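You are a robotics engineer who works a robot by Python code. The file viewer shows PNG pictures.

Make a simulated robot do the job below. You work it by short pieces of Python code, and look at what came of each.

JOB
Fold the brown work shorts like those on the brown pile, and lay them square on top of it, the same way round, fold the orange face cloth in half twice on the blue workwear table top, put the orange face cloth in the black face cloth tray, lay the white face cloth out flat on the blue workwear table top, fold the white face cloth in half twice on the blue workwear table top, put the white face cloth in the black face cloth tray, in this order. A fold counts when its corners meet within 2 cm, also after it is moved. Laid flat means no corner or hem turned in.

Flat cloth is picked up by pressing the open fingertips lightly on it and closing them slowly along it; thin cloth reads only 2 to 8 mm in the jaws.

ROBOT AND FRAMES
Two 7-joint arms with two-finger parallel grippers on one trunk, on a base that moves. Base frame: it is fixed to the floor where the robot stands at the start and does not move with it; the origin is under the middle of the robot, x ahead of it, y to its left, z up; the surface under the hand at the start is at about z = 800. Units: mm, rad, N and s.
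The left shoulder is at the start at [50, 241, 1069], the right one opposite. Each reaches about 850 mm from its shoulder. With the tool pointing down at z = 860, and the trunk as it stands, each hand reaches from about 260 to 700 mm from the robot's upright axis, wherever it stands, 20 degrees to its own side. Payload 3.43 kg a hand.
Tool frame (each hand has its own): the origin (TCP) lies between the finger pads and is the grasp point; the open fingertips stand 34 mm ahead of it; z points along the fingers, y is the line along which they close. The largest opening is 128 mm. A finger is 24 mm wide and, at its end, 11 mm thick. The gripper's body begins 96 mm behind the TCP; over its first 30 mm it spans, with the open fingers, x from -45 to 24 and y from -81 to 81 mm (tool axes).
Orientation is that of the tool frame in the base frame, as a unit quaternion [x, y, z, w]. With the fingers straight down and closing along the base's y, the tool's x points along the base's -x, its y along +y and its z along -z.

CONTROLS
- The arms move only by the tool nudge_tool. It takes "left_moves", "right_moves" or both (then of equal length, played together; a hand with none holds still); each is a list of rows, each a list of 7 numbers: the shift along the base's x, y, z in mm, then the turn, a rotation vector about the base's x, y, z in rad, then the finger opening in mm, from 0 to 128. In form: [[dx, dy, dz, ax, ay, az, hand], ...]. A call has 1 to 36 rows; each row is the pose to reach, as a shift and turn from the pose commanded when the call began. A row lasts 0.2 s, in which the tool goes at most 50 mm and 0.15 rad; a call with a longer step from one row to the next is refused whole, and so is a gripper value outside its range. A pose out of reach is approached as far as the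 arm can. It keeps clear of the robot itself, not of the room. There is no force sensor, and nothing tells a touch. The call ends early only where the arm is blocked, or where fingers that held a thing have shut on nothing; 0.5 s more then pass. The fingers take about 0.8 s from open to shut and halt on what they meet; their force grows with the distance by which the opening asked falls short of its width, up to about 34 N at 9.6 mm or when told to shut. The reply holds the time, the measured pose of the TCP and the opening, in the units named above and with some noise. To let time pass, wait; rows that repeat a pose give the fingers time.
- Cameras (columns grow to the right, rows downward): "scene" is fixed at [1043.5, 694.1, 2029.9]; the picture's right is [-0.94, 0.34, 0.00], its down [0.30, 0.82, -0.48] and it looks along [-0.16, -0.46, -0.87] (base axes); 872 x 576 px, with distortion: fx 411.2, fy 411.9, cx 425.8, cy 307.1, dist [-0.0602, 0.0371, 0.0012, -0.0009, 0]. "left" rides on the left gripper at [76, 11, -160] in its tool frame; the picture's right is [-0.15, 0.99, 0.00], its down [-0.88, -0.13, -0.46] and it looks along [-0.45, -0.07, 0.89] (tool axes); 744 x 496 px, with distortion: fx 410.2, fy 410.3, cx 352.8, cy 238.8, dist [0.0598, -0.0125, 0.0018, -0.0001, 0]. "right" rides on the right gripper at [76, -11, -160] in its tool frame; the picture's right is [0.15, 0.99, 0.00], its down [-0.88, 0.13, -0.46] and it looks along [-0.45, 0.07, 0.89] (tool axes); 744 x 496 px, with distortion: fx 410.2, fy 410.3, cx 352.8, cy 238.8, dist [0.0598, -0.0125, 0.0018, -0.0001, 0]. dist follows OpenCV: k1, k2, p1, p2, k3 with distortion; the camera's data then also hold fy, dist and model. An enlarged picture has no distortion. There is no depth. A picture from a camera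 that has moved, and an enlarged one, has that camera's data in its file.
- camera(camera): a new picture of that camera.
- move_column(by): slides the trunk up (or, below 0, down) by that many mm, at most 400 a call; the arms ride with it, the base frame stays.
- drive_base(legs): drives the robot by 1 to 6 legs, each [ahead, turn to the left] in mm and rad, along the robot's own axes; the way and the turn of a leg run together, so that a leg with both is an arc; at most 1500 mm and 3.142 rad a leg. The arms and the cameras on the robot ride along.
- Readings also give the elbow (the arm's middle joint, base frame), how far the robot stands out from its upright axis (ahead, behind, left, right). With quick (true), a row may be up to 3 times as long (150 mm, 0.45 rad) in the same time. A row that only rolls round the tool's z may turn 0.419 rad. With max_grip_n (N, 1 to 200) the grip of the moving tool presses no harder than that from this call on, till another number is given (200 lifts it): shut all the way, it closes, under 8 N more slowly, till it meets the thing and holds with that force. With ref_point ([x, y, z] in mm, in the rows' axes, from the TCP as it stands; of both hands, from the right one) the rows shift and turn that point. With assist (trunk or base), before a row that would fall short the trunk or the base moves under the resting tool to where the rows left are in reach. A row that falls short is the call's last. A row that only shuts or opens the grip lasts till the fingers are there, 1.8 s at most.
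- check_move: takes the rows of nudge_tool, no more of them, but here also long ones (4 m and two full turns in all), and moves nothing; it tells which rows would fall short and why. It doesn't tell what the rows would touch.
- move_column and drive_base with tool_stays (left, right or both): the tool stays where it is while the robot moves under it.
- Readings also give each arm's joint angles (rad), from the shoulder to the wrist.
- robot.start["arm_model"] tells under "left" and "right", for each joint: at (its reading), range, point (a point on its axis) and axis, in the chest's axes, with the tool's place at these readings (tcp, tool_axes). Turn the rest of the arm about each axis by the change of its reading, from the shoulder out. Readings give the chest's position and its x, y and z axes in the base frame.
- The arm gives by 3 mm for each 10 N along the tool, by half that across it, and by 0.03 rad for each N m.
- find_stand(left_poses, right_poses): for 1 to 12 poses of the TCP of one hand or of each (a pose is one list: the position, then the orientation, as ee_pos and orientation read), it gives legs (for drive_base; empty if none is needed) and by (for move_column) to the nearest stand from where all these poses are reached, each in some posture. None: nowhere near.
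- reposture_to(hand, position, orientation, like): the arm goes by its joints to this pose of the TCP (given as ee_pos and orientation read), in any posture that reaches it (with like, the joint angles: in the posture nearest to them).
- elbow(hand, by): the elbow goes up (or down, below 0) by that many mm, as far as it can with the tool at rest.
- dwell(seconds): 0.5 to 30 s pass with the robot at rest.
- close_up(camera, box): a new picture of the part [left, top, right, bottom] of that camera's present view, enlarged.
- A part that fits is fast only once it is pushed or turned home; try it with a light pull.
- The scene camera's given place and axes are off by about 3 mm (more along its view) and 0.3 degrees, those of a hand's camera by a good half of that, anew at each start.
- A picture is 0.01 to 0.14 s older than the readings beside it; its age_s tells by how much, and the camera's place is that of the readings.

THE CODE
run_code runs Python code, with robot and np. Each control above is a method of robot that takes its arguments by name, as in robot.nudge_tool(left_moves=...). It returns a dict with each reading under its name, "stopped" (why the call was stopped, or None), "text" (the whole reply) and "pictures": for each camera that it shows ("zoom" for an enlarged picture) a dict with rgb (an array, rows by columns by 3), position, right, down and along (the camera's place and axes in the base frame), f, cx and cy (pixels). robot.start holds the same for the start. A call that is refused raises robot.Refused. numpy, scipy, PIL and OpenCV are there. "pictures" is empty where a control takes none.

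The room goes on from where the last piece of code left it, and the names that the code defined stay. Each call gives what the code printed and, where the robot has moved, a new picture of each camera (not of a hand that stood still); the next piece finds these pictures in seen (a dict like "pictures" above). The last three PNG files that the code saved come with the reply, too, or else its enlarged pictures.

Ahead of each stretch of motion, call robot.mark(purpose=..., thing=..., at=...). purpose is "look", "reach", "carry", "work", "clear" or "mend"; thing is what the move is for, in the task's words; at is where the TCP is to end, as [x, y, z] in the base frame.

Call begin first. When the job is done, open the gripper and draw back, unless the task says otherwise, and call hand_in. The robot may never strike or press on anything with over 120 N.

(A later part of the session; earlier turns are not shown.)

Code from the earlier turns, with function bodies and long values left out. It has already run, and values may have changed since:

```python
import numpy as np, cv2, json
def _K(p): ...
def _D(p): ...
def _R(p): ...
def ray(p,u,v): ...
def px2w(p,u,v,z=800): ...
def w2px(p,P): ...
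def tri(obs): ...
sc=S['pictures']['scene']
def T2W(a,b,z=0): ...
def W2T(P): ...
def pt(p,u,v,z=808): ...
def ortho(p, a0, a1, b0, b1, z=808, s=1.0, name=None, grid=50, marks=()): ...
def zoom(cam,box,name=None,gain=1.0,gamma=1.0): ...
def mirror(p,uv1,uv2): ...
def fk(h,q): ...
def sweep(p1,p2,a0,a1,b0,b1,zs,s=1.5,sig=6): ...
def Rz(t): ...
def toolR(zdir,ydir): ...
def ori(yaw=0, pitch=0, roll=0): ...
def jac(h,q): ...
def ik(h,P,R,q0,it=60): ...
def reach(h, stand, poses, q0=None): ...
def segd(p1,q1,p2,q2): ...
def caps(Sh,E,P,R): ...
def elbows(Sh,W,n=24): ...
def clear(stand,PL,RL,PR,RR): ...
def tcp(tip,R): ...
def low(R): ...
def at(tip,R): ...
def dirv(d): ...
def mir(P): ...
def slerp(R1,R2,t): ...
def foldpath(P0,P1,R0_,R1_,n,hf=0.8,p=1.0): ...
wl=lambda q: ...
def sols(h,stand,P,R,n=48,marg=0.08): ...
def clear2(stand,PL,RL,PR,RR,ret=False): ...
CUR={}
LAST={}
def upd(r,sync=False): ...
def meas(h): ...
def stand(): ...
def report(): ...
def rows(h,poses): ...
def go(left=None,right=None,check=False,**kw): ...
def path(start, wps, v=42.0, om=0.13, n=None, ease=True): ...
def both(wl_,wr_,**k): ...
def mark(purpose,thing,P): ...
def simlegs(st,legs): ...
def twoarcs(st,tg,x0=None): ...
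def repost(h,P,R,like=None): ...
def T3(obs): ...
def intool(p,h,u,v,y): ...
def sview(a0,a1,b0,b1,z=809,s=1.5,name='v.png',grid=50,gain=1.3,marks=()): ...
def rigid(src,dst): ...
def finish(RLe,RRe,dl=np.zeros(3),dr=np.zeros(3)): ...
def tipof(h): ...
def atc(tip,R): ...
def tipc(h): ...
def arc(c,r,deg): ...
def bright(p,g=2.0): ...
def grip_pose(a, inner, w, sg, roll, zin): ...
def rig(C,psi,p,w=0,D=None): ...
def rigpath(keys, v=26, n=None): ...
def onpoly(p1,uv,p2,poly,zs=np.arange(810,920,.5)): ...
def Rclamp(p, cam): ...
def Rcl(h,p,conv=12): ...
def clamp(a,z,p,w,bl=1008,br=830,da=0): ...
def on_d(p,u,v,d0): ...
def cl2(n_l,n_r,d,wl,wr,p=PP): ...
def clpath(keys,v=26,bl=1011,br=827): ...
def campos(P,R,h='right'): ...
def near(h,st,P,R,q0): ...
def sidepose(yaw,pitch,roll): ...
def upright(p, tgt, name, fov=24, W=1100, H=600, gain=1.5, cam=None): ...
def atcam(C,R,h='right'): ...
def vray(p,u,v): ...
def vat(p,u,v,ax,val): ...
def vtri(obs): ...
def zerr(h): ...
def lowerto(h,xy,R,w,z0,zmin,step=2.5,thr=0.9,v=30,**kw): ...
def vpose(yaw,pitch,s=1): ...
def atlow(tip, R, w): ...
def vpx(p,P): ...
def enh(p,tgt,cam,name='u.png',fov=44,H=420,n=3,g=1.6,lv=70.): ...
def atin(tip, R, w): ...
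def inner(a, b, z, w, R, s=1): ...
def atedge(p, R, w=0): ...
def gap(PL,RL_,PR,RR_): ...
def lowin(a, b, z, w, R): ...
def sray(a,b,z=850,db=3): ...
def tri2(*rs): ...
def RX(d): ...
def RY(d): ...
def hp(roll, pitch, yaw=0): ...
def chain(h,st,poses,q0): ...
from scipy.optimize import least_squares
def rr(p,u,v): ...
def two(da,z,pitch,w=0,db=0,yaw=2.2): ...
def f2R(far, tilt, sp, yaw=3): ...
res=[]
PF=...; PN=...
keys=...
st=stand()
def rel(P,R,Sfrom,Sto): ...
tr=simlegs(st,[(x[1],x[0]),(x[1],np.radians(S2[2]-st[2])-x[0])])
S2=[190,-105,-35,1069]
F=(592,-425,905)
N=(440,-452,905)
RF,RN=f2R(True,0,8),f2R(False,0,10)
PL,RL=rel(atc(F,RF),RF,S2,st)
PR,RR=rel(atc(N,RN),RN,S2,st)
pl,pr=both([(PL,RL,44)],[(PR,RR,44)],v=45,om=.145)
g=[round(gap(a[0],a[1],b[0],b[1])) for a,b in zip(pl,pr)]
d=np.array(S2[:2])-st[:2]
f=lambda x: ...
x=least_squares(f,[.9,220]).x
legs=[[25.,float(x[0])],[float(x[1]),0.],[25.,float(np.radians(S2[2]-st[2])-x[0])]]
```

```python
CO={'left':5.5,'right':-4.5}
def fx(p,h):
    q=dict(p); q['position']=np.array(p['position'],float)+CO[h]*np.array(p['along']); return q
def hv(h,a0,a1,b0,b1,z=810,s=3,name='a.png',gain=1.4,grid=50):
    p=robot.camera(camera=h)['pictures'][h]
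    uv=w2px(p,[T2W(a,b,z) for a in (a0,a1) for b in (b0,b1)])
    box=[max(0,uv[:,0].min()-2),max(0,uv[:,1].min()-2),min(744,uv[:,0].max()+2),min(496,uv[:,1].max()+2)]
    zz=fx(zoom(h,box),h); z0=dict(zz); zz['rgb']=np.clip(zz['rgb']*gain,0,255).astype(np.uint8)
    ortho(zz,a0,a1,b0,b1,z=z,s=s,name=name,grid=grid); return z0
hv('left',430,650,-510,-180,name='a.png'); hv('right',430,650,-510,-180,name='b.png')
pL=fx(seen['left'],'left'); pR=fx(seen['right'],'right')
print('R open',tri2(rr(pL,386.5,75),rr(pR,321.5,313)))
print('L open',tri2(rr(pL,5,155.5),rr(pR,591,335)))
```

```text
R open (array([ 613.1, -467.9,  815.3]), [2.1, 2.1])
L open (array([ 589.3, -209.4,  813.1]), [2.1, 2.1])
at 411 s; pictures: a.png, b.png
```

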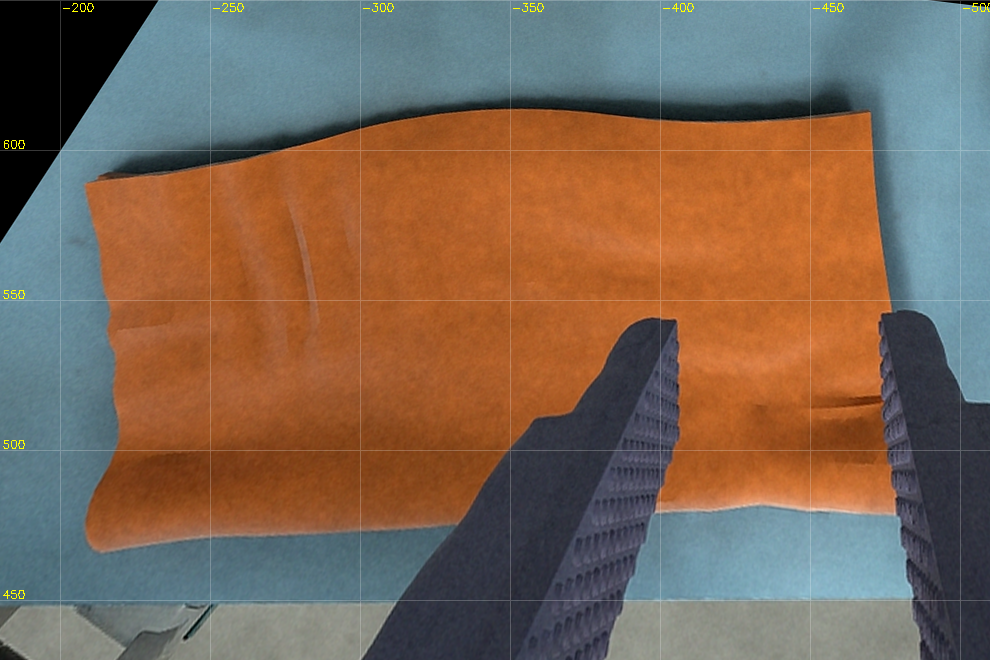

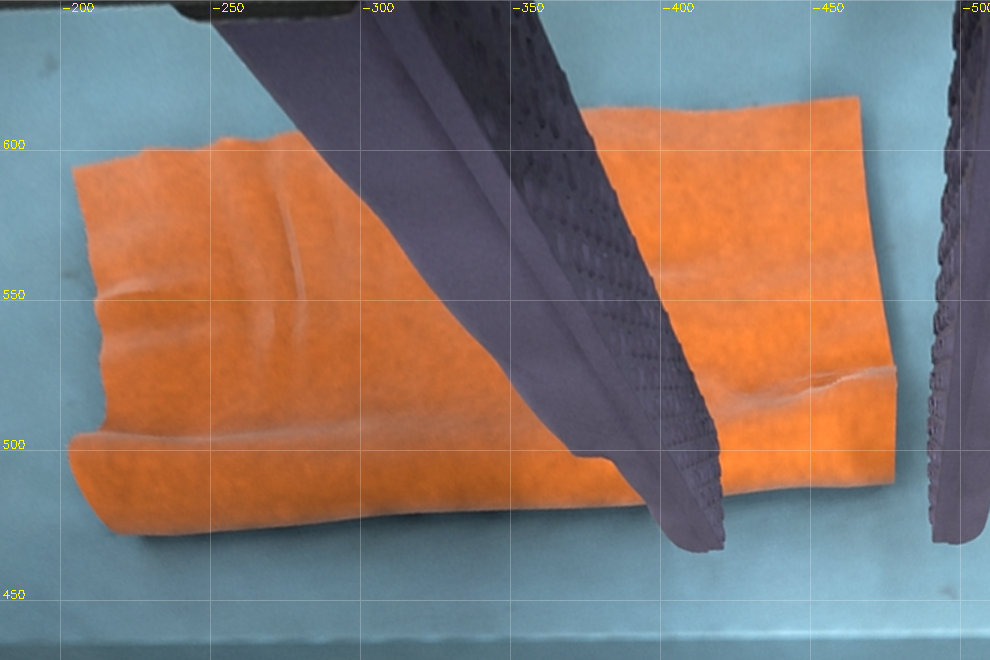

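```python
def fin(Q,R,w,dirv):
    # pose from the inner tip edge of the finger that lies on the side dirv
    y=R[:,1]*np.sign(R[:,1]@np.array(dirv,float)); return (np.array(Q,float)-34*R[:,2]-y*w/2,R,w)
def corners(P,R,w):
    return np.array([P+R@[x,s*(w/2+t),34] for s in (-1,1) for t in (0,11) for x in (-12,12)])
B_=(0,1,0)
RF,RN=f2R(True,-7.5,3,yaw=-4),f2R(False,-8,14,yaw=-4)
QF=np.array([591,-432,808.]); QN=np.array([503,-441,811.3])
gF,gN=fin(QF,RF,46,B_),fin(QN,RN,46,B_)
print(corners(*gF).round(1)); print(corners(*gN).round(1)); print(gap(gF[0],RF,gN[0],RN))
up=lambda g,d:(g[0]+np.array(d,float),g[1],g[2])
pl,pr=both([up(gF,(0,0,40)),up(gF,(0,0,3))],[up(gN,(-12,0,45)),up(gN,(0,0,3))],v=28)
pl+=[gF]; pr+=[gN]
print(len(pl),robot.check_move(left_moves=rows('left',pl),right_moves=rows('right',pr))['text'][:400],[round(gap(a[0],a[1],b[0],b[1])) for a,b in zip(pl,pr)])
print(clear2(stand(),gF[0],RF,gN[0],RN))
```

```text
[[ 579.  -431.2  808.6]
 [ 603.  -432.8  807.4]
 [ 579.8 -420.4  810.1]
 [ 603.7 -421.9  808.8]
 [ 575.9 -476.7  802.6]
 [ 599.8 -478.2  801.4]
 [ 575.1 -487.6  801.2]
 [ 599.  -489.1  799.9]]
[[ 511.4 -487.7  807.8]
 [ 488.2 -485.2  802. ]
 [ 510.6 -498.5  806.2]
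 [ 487.5 -496.1  800.5]
 [ 514.6 -442.2  814.2]
 [ 491.4 -439.8  808.4]
 [ 515.3 -431.3  815.7]
 [ 492.2 -428.9  810. ]]
38.24607376585533
7 every row is in reach [90, 73, 59, 49, 42, 38, 38]
46.21719975841026
at 411 s; pictures: scene
```

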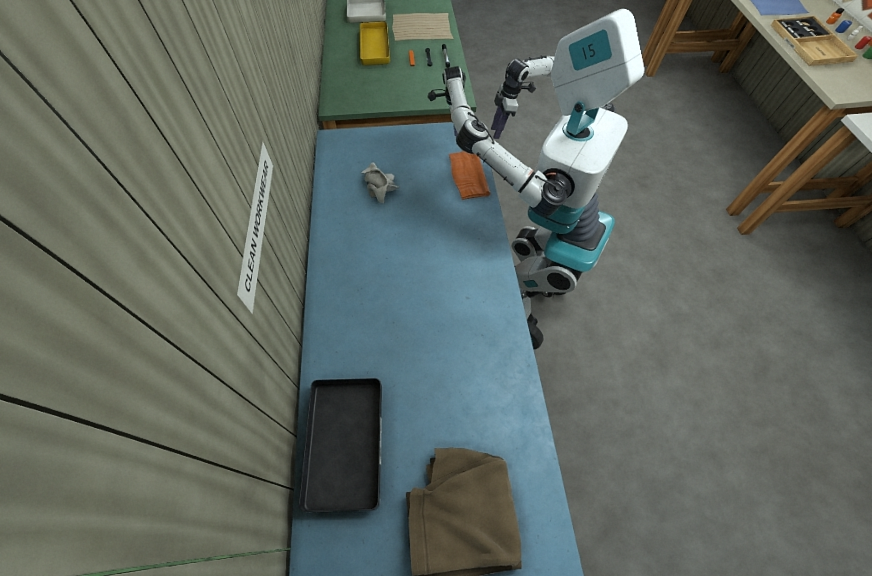

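```python
RF,RN=f2R(True,-7.5,3,yaw=4),f2R(False,-8,14,yaw=4)
QF=np.array([588,-432,808.]); QN=np.array([500,-441,811.3])
gF,gN=fin(QF,RF,46,B_),fin(QN,RN,46,B_)
pl,pr=both([up(gF,(0,0,40)),up(gF,(0,0,3))],[up(gN,(-12,0,45)),up(gN,(0,0,3))],v=28)
pl+=[gF]; pr+=[gN]
t=robot.check_move(left_moves=rows('left',pl),right_moves=rows('right',pr))['text']; print(t[:300],[round(gap(a[0],a[1],b[0],b[1])) for a,b in zip(pl,pr)])
if 'every row' in t:
    mark('reach','orange face cloth',gF[0]); go(left=pl,right=pr); report()
    zoom('left',[250,90,470,270],'a.png',gain=1.6); zoom('right',[250,90,470,270],'b.png',gain=1.6)
```

```text
every row is in reach [91, 75, 60, 50, 43, 39, 39]
stopped: None | stand [ 184.2 -111.9  -36.7 1066.1] t 412.8
left tip [ 601.  -453.5  804.7] err [-0.5  0.3  0.3] rot [ 0.003 -0.001 -0.002] w 45.4 q [ 1.7  -0.23 -1.91  0.63 -1.16  1.6   1.53]
right tip [ 490.1 -464.1  805.4] err [0.2 0.  0.1] rot [0.001 0.001 0.001] w 46.4 q [ 1.35  0.69 -1.29  1.86  1.47 -1.48  0.44]
at 413 s; pictures: scene, right, left, a.png, b.png
```

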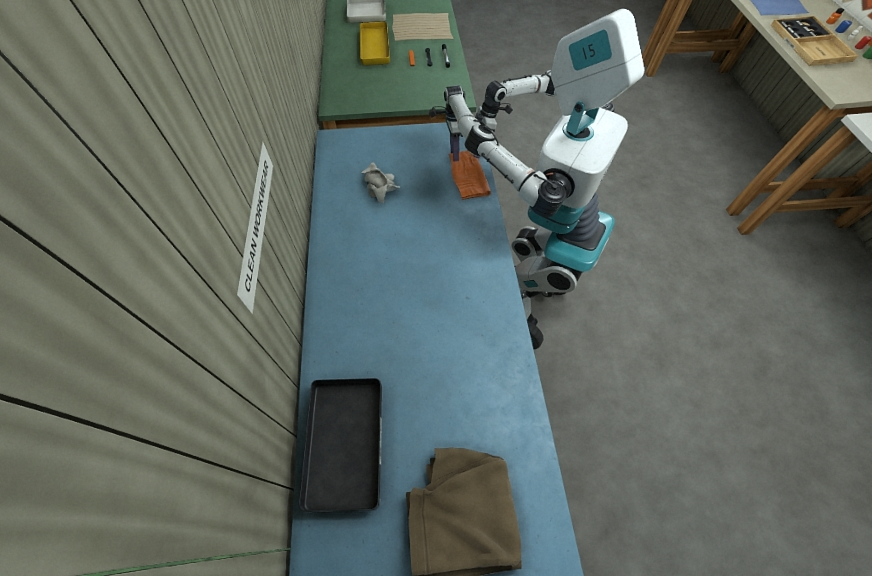

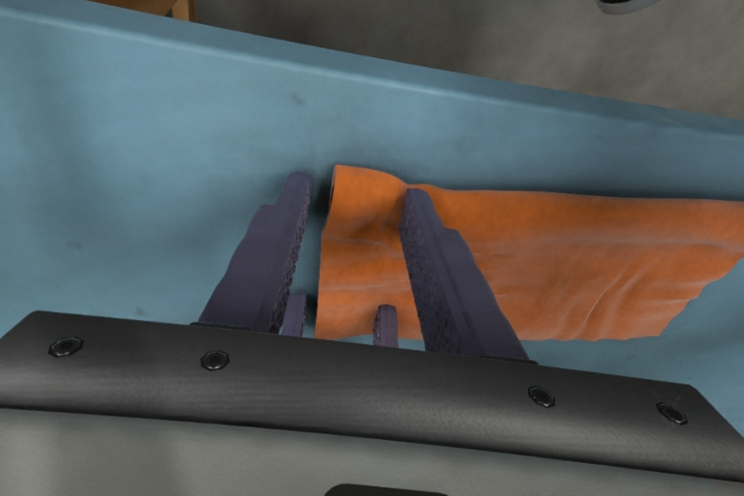

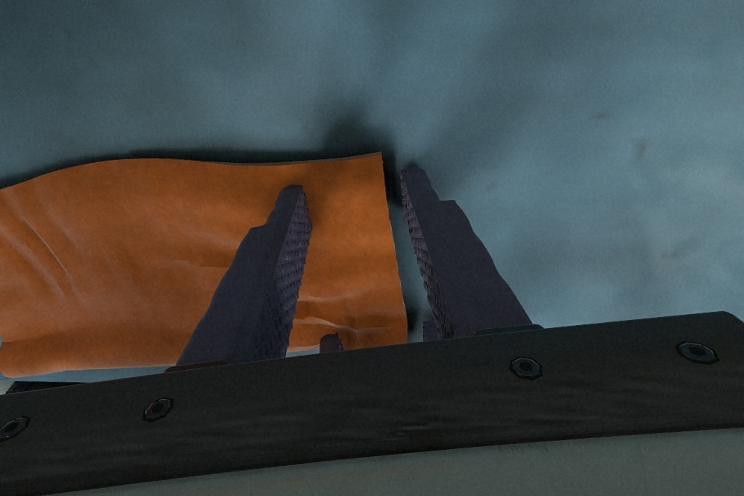

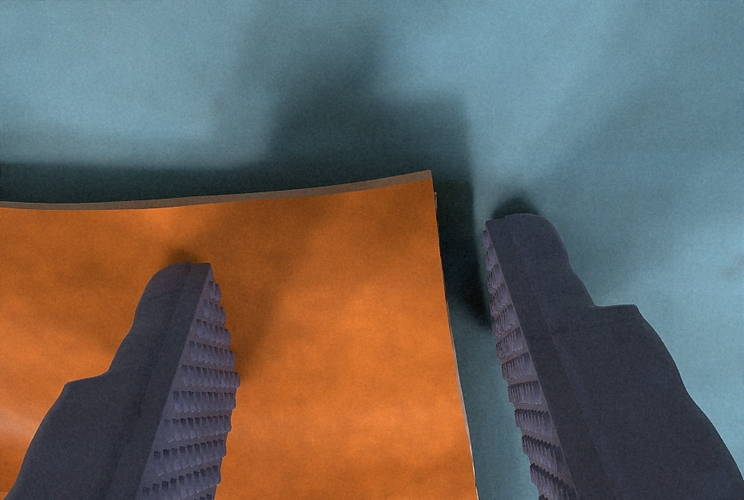

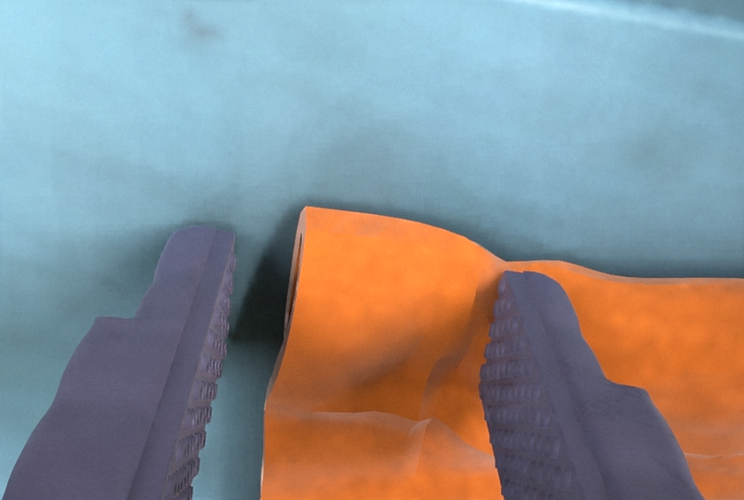

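```python
def closing(Q,R,steps,dirv,wend=8):
    out=[]
    for w,dz in steps:
        P,_,_=fin(np.array(Q)+[0,0,dz],R,max(w,wend),dirv); out.append((P,R,w))
    return out
steps=[(39,-1),(31,-2),(23,-2),(15,-1.8),(0,-1.2),(0,1),(0,3.5)]
pl=closing(QF,RF,steps,B_); pr=closing(QN+[0,0,-.5],RN,steps,B_)
mark('work','orange face cloth',pl[-1][0]); go(left=pl,right=pr,max_grip_n=18); report()
zoom('left',[250,90,470,270],'a.png',gain=1.6); zoom('right',[250,90,470,270],'b.png',gain=1.6)
```

```text
stopped: None | stand [ 184.2 -111.9  -36.7 1066. ] t 414.7
left tip [ 600.3 -434.9  810.3] err [ 0.1  0.2 -0. ] rot [0.001 0.001 0.002] w 13.4 q [ 1.74 -0.13 -1.9   0.82 -1.15  1.57  1.61]
right tip [ 488.6 -444.8  811.4] err [-0.1  0.5  0.5] rot [-0.003  0.001 -0.001] w 8.2 q [ 1.36  0.66 -1.28  1.9   1.46 -1.49  0.51]
at 415 s; pictures: scene, right, left, a.png, b.png
```

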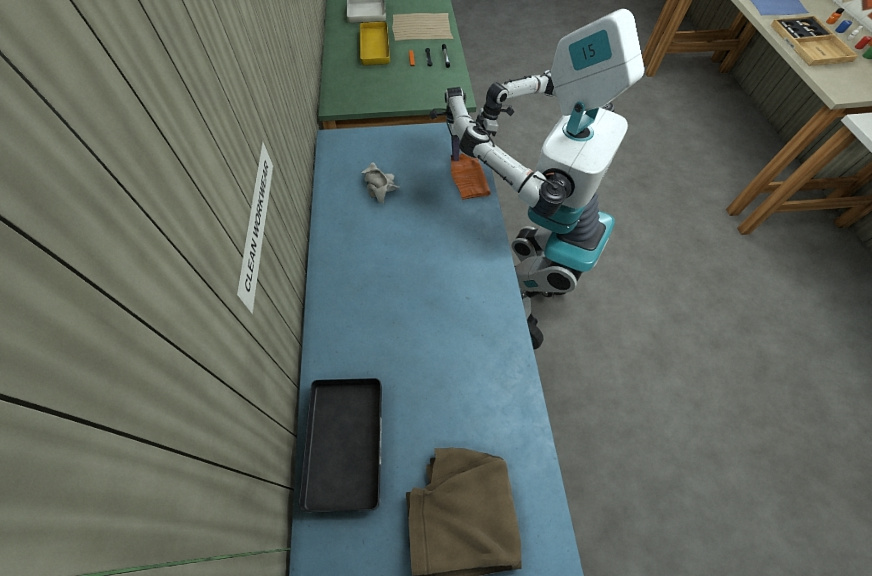

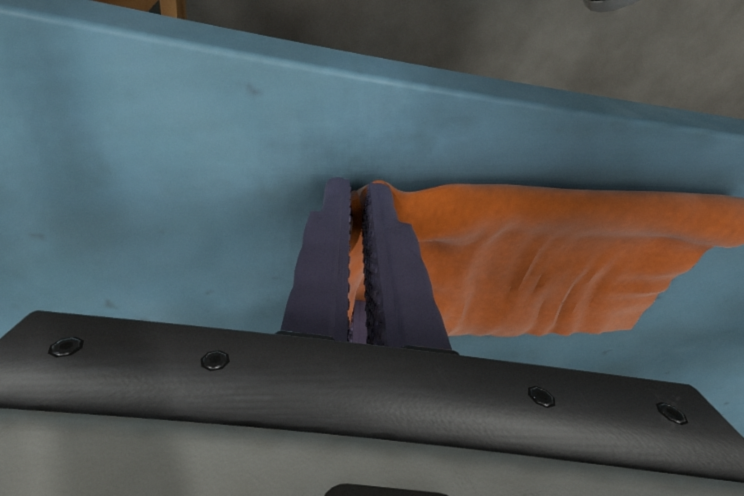

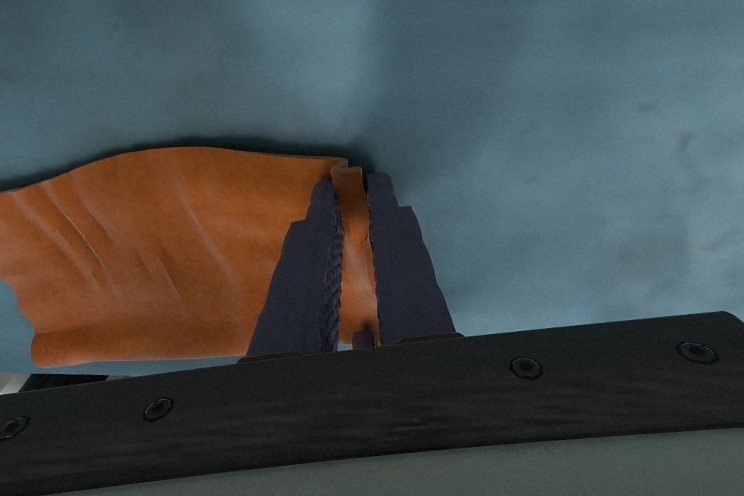

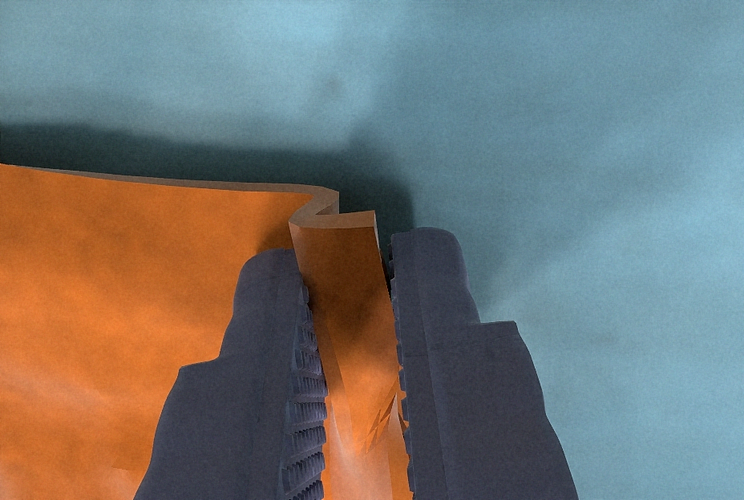

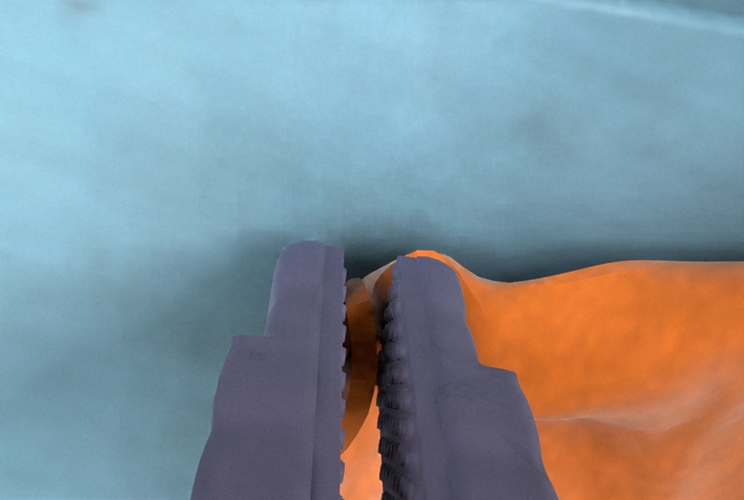

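```python
TF=np.array([589,-437,811.]); TN=np.array([500,-445,814.])
def f2(db,z,tilt,daF=0,daN=0,w=0,spF=4,spN=13,dbN=0):
    RF_,RN_=f2R(True,tilt,spF,yaw=4),f2R(False,tilt,spN,yaw=4)
    return (atc([TF[0]+daF,TF[1]+db,z],RF_),RF_,w),(atc([TN[0]+daN,TN[1]+db+dbN,z+2],RN_),RN_,w)
K=[f2(6,850,-5,-1,-1),f2(28,893,0,-3,-3)]
pl,pr=both([k[0] for k in K],[k[1] for k in K],v=24)
t=robot.check_move(left_moves=rows('left',pl),right_moves=rows('right',pr))['text']; print(t[:300],[round(gap(a[0],a[1],b[0],b[1])) for a,b in zip(pl,pr)])
if 'every row' in t:
    mark('work','orange face cloth',pl[-1][0]); go(left=pl,right=pr); report()
    zoom('left',[150,60,470,290],'a.png',gain=1.8); zoom('right',[250,60,570,290],'b.png',gain=1.6)
    v=upright(sc,np.array([540,-340,840.]),'u1.png',fov=9,W=1000,H=700,gain=1.2,cam='scene')
```

```text
every row is in reach [39, 39, 40, 40, 39]
stopped: None | stand [ 184.2 -111.9  -36.7 1065.1] t 416.5
left tip [ 597.6 -407.8  892.1] err [-0.3  0.4 -0. ] rot [ 0.002  0.005 -0.002] w 12.8 q [ 1.92  0.12 -1.8   1.18 -1.11  1.53  1.73]
right tip [ 485.3 -417.5  892.3] err [-0.   0.3 -0. ] rot [ 0.004  0.    -0.001] w 4.6 q [ 1.57  0.53 -1.26  1.94  1.54 -1.68  0.69]
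at 416 s; pictures: scene, right, left, a.png, b.png, u1.png
```

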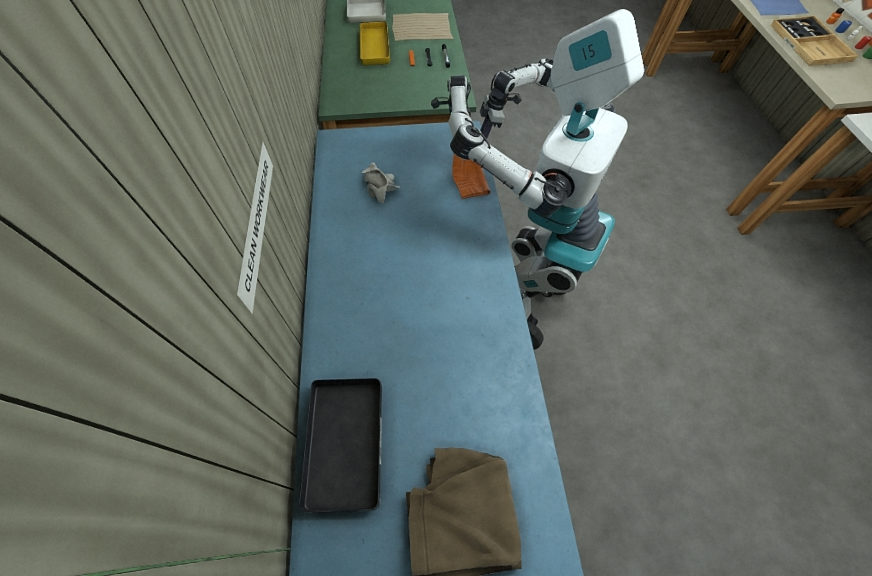

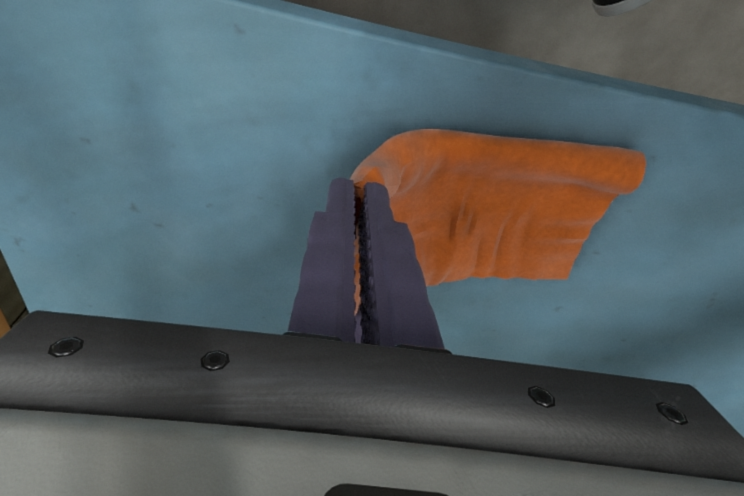

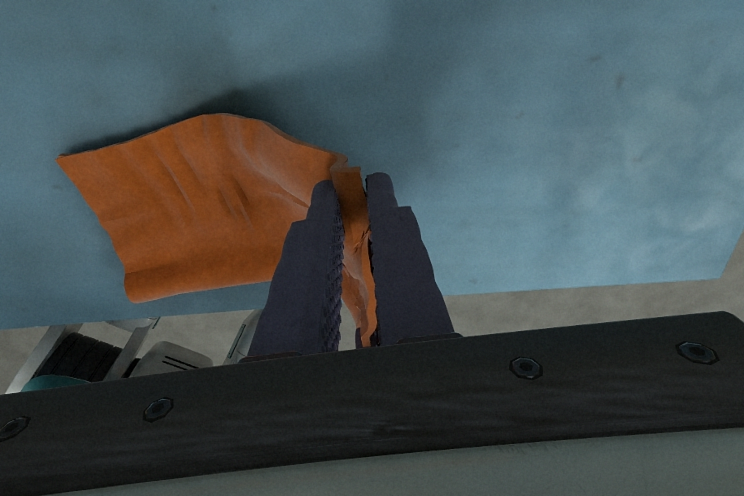

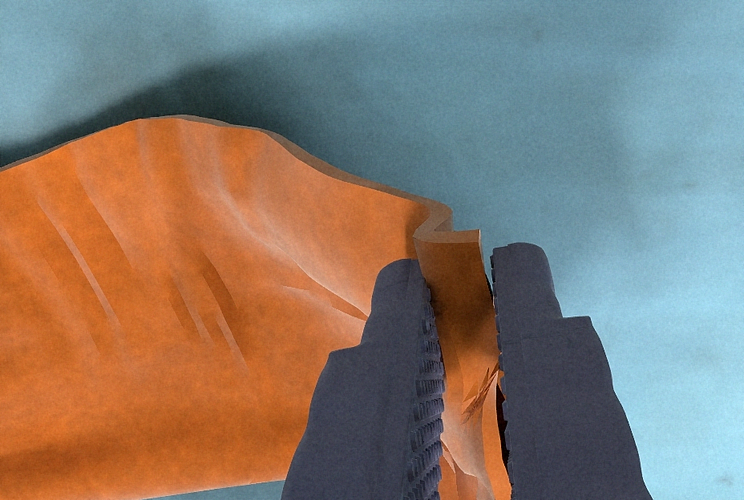

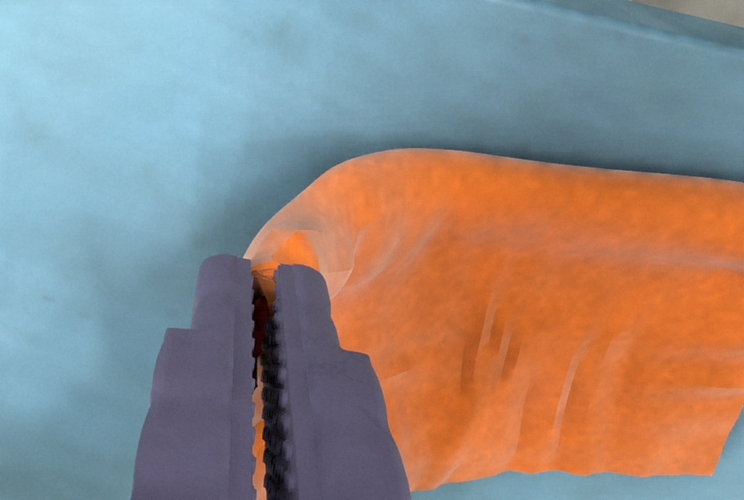

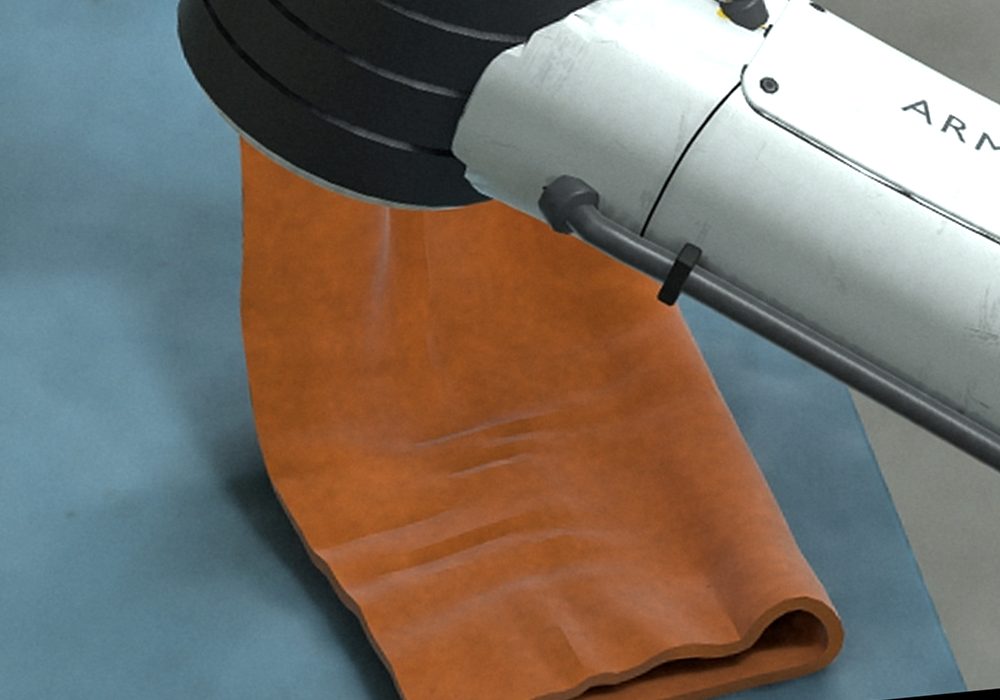

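```python
pL=fx(seen['left'],'left'); pR=fx(seen['right'],'right')
print('L open',tri2(rr(pL,56.5,157),rr(pR,569.5,279)))
hv('left',430,650,-400,-180,z=813,name='a.png'); hv('right',430,650,-400,-180,z=813,name='b.png')
zo=sview(430,650,-400,-180,z=810,s=3,name='c.png',grid=50,gain=1.1)
```

```text
L open (array([ 589.7, -211.7,  811.4]), [3.1, 3.1])
at 416 s; pictures: a.png, b.png, c.png
```

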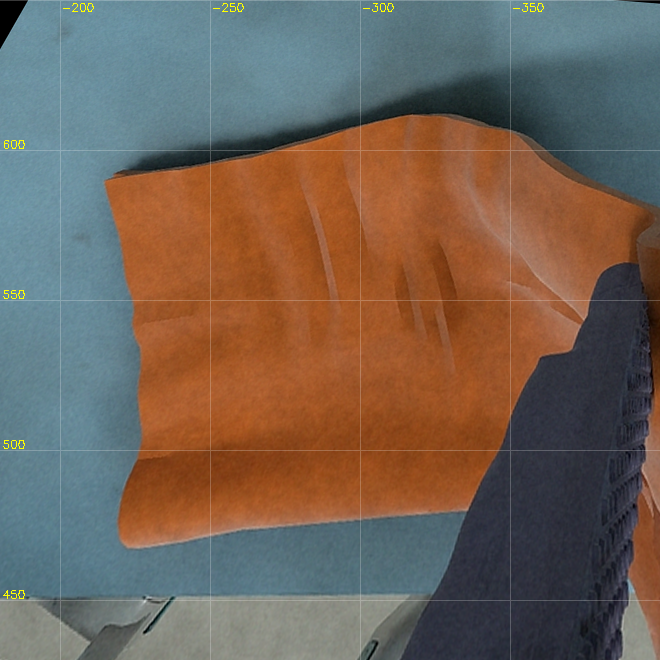

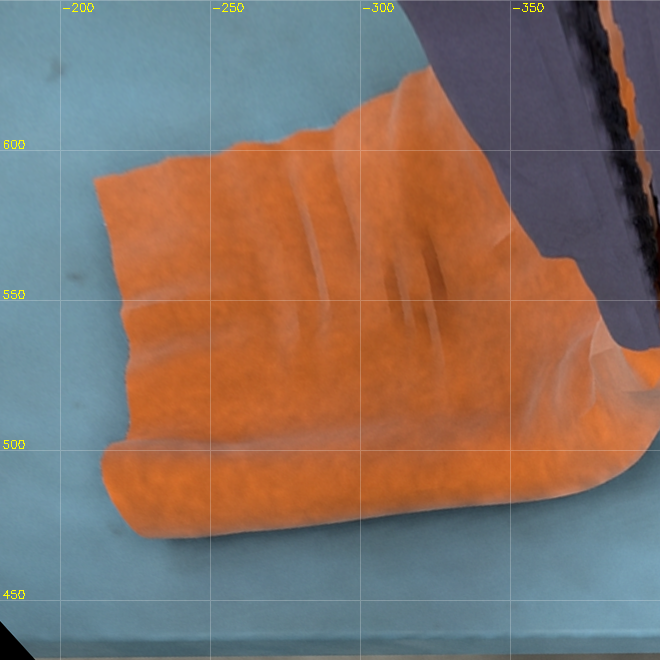

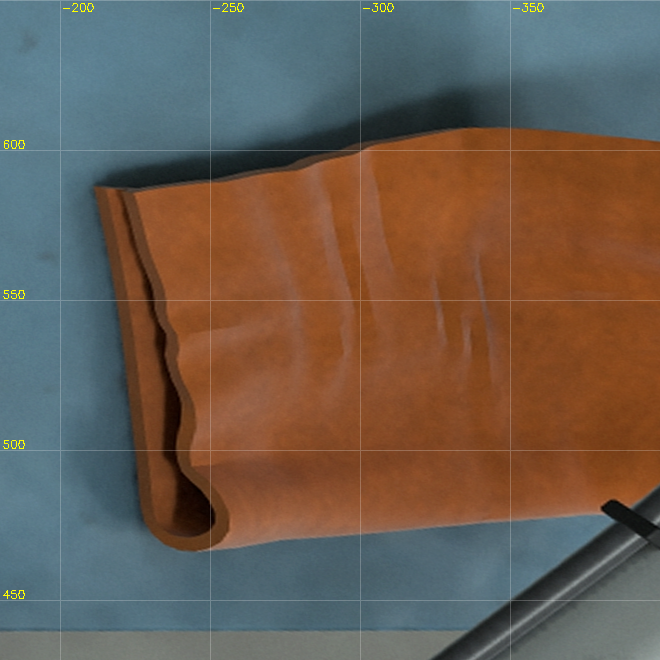

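```python
def f2(db,z,tilt,daF=0,daN=0,w=0,spF=4,spN=13,dbN=0,dzN=2,yaw=4):
    RF_,RN_=f2R(True,tilt,spF,yaw=yaw),f2R(False,tilt,spN,yaw=yaw)
    return (atc([TF[0]+daF,TF[1]+db,z],RF_),RF_,w),(atc([TN[0]+daN,TN[1]+db+dbN,z+dzN],RN_),RN_,w)
K=[f2(88,915,8,-8,-7,spF=6,spN=12,yaw=5),f2(148,888,18,-14,-11,spF=8,spN=12,yaw=6),f2(181,845,27,-18,-14,spF=8,spN=12,dzN=5,yaw=7),f2(184,829,30,-18,-14,spF=8,spN=12,dzN=6,yaw=7,dbN=-1)]
pl,pr=both([k[0] for k in K],[k[1] for k in K],v=24)
t=robot.check_move(left_moves=rows('left',pl),right_moves=rows('right',pr))['text']; print(t[:400],[round(gap(a[0],a[1],b[0],b[1])) for a,b in zip(pl,pr)])
if 'every row' in t:
    mark('work','orange face cloth',pl[-1][0]); go(left=pl,right=pr); report()
    zoom('left',[220,60,560,300],'a.png',gain=1.8); zoom('right',[200,60,540,300],'b.png',gain=1.6)
    v=upright(sc,np.array([530,-250,825.]),'u1.png',fov=8,W=1000,H=700,gain=1.2,cam='scene')
```

```text
every row is in reach [40, 40, 40, 41, 42, 42, 43, 43, 43, 43, 43]
stopped: None | stand [ 184.2 -111.9  -36.7 1065.7] t 419.6
left tip [ 583.1 -252.3  827.9] err [0.2 0.1 0.3] rot [ 0.002 -0.001 -0.002] w 13.0 q [ 1.85  1.09 -1.9   2.32 -1.61  0.89  1.96]
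right tip [ 474.3 -264.6  833.1] err [-0.2  0.1  0.3] rot [0.001 0.002 0.002] w 4.2 q [ 1.88 -0.26 -1.73  1.91  1.47 -1.71  1.32]
at 420 s; pictures: scene, right, left, a.png, b.png, u1.png
```

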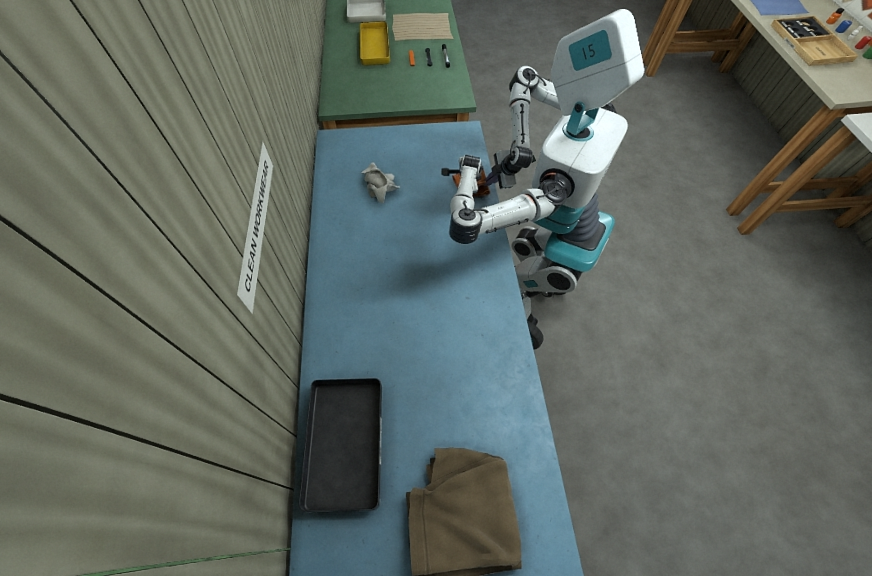

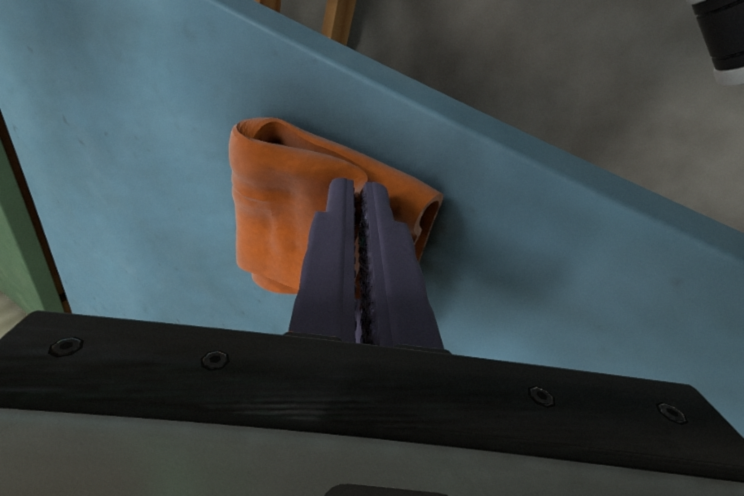

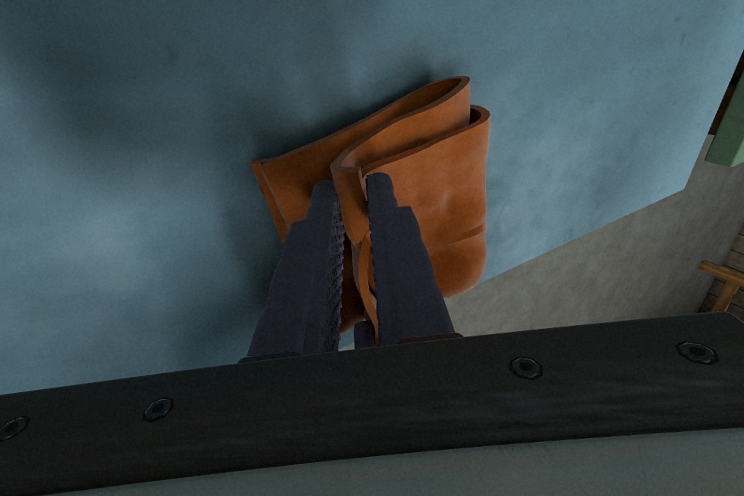

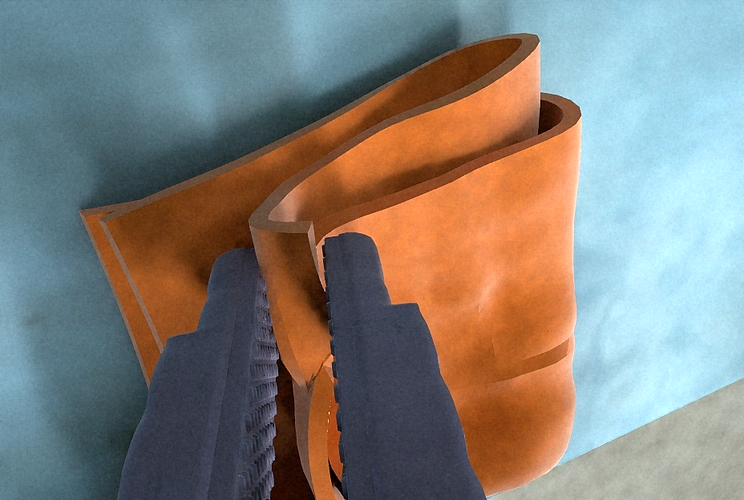

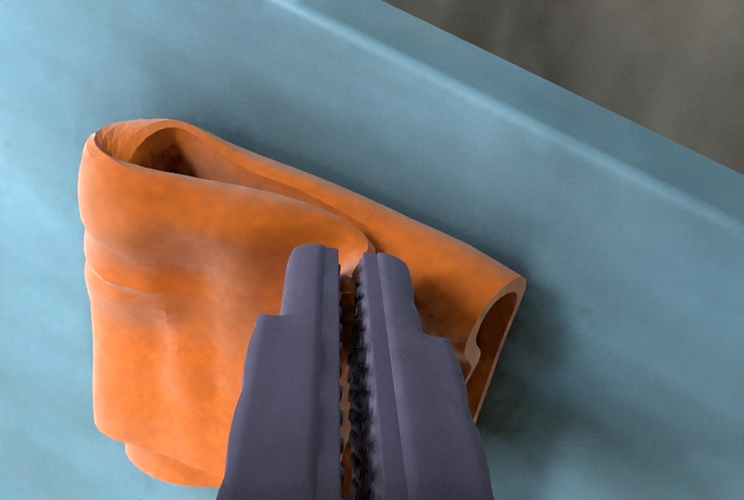

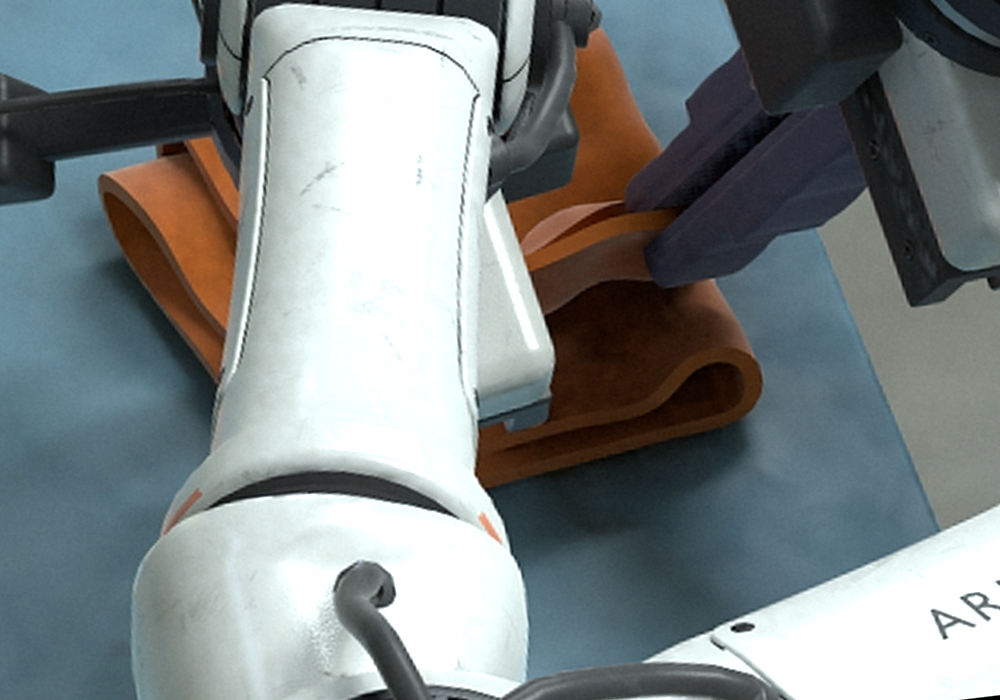

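```python
zl=zoom('left',[310,140,410,300],'a.png',gain=2.4); zoom('right',[320,150,410,300],'b.png',gain=2.2)
pL=fx(robot.camera(camera='left')['pictures']['left'],'left')
vl=upright(pL,np.array([592,-270,822.]),'u1.png',fov=48,W=1200,H=640,gain=2.0,cam='left'); vl['position']=pL['position']
print(W2T(pL['position']))
```

```text
[ 659.54752022 -163.22401402  988.30965   ]
at 420 s; pictures: a.png, b.png, u1.png
```

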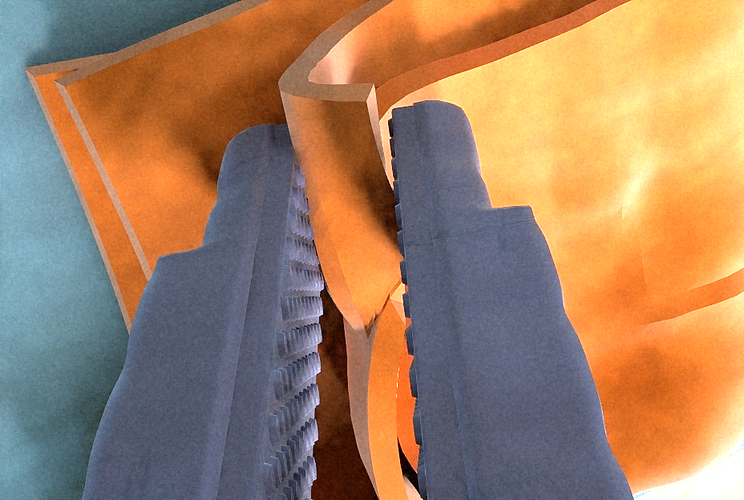

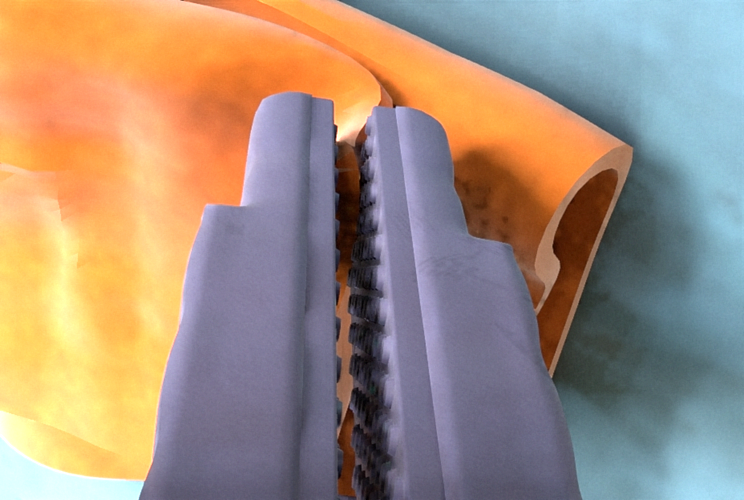

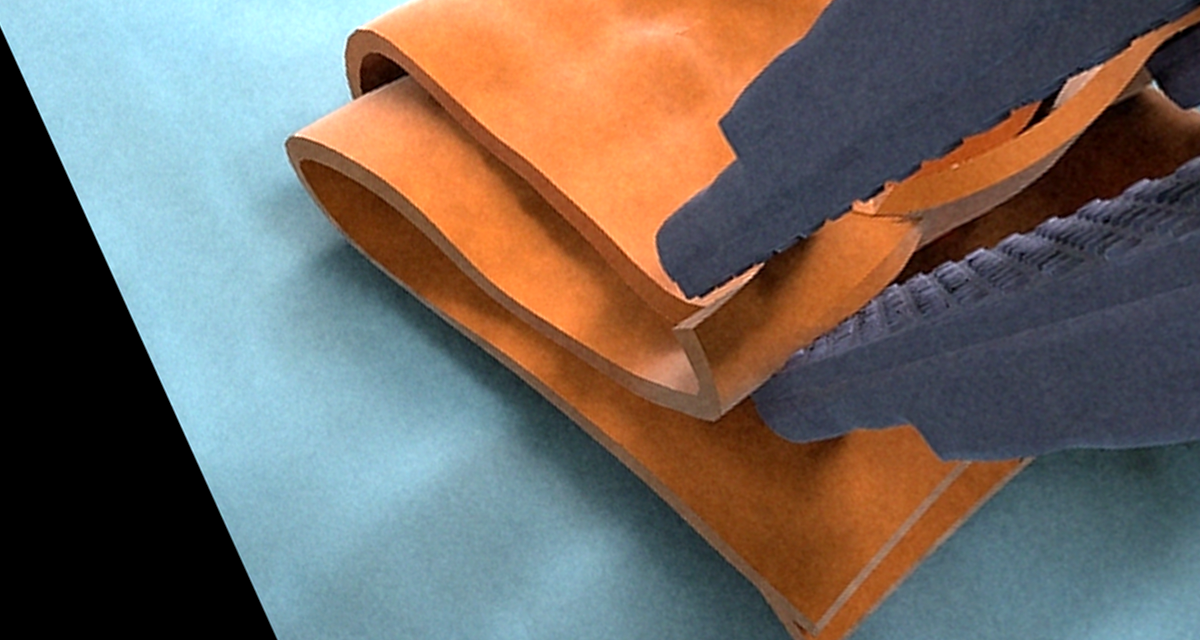

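```python
print('L3 corner',vat(vl,815,628,2,813)); print('L4 corner',pt(pL,250.5,161,806), 'L3',pt(pL,260,163.5,813))
for z in (836,841,846): print(z,'L2 bend',vat(vl,718,418,2,z),'L2 corner',vat(vl,675,329,2,z+7))
for z in (826,830,834): print(z,'L1 at finger',vat(vl,690,300,2,z))
print('inner spine',vat(vl,288,148,2,818),'outer spine',vat(vl,347,55,2,825))
pR=fx(robot.camera(camera='right')['pictures']['right'],'right')
print('crease corner',pt(pR,443,194,815),'top half crease at jaw',pt(pR,366,170,830),'spine',pt(pR,231,135,820))
print(corners(*CUR['left'][:2],13).round(0)[[0,1,4,5]]); print(corners(*CUR['right'][:2],4).round(0)[[0,1,4,5]])
v=upright(sc,np.array([500,-262,835.]),'u1.png',fov=3.5,W=1000,H=700,gain=1.6,cam='scene')
```

```text
L3 corner [ 591.8 -214.3  813. ]
L4 corner [ 592.1 -212.8  806. ] L3 [ 592.6 -215.   813. ]
836 L2 bend [ 593.1 -238.5  836. ] L2 corner [ 592.8 -249.8  843. ]
841 L2 bend [ 595.3 -236.1  841. ] L2 corner [ 595.1 -246.8  848. ]
846 L2 bend [ 597.5 -233.6  846. ] L2 corner [ 597.4 -243.9  853. ]
826 L1 at finger [ 579.9 -263.3  826. ]
830 L1 at finger [ 581.9 -260.9  830. ]
834 L1 at finger [ 583.9 -258.4  834. ]
inner spine [ 616.4 -334.   818. ] outer spine [ 599.6 -342.6  825. ]
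crease corner [ 468.6 -224.3  815. ] top half crease at jaw [ 469.  -261.7  830. ] spine [ 503.4 -358.7  820. ]
[[ 558. -248.  827.]
 [ 582. -247.  824.]
 [ 560. -259.  834.]
 [ 584. -258.  831.]]
[[ 498. -261.  838.]
 [ 475. -266.  834.]
 [ 497. -258.  836.]
 [ 474. -263.  832.]]
at 420 s; pictures: u1.png
```

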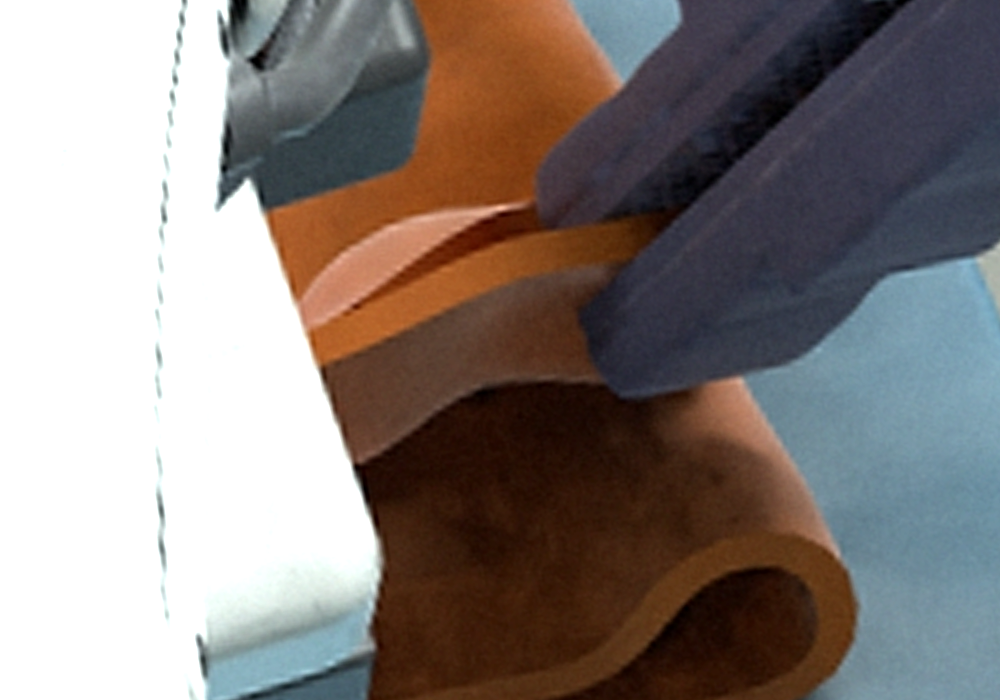

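```python
kw=dict(spF=8,spN=12,yaw=7)
K=[f2(189,828,32,-16,-13,dzN=6,dbN=-1,**kw),f2(193,827,34,-15,-12,dzN=6,dbN=-1,**kw)]
K2=[f2(194,831,34,-15,-12,w=26,dzN=9,dbN=-1,**kw),f2(196,834,34,-15,-12,w=32,dzN=10,dbN=-1,**kw),f2(206,840,34,-15,-12,w=32,dzN=10,dbN=-1,**kw),f2(220,853,32,-14,-13,w=32,dzN=9,**kw),f2(230,878,27,-10,-17,w=32,dzN=6,**kw),f2(228,910,18,0,-27,w=32,dzN=3,**kw)]
pl=[k[0] for k in K+K2]; pr=[k[1] for k in K+K2]
t=robot.check_move(left_moves=rows('left',pl),right_moves=rows('right',pr))['text']; print(t[:500],[round(gap(a[0],a[1],b[0],b[1])) for a,b in zip(pl,pr)])
```

```text
right hand would fall short: row 2, 3, 4, 5, 6, 7 (row 2: the arm would meet the robot's body; short by 8.0 mm and 0.052 rad; another posture of the arm reaches the last pose; with assist the robot looks for a place from which the rows are in reach) [44, 44, 44, 45, 45, 46, 53, 73]
at 420 s; pictures: scene
```

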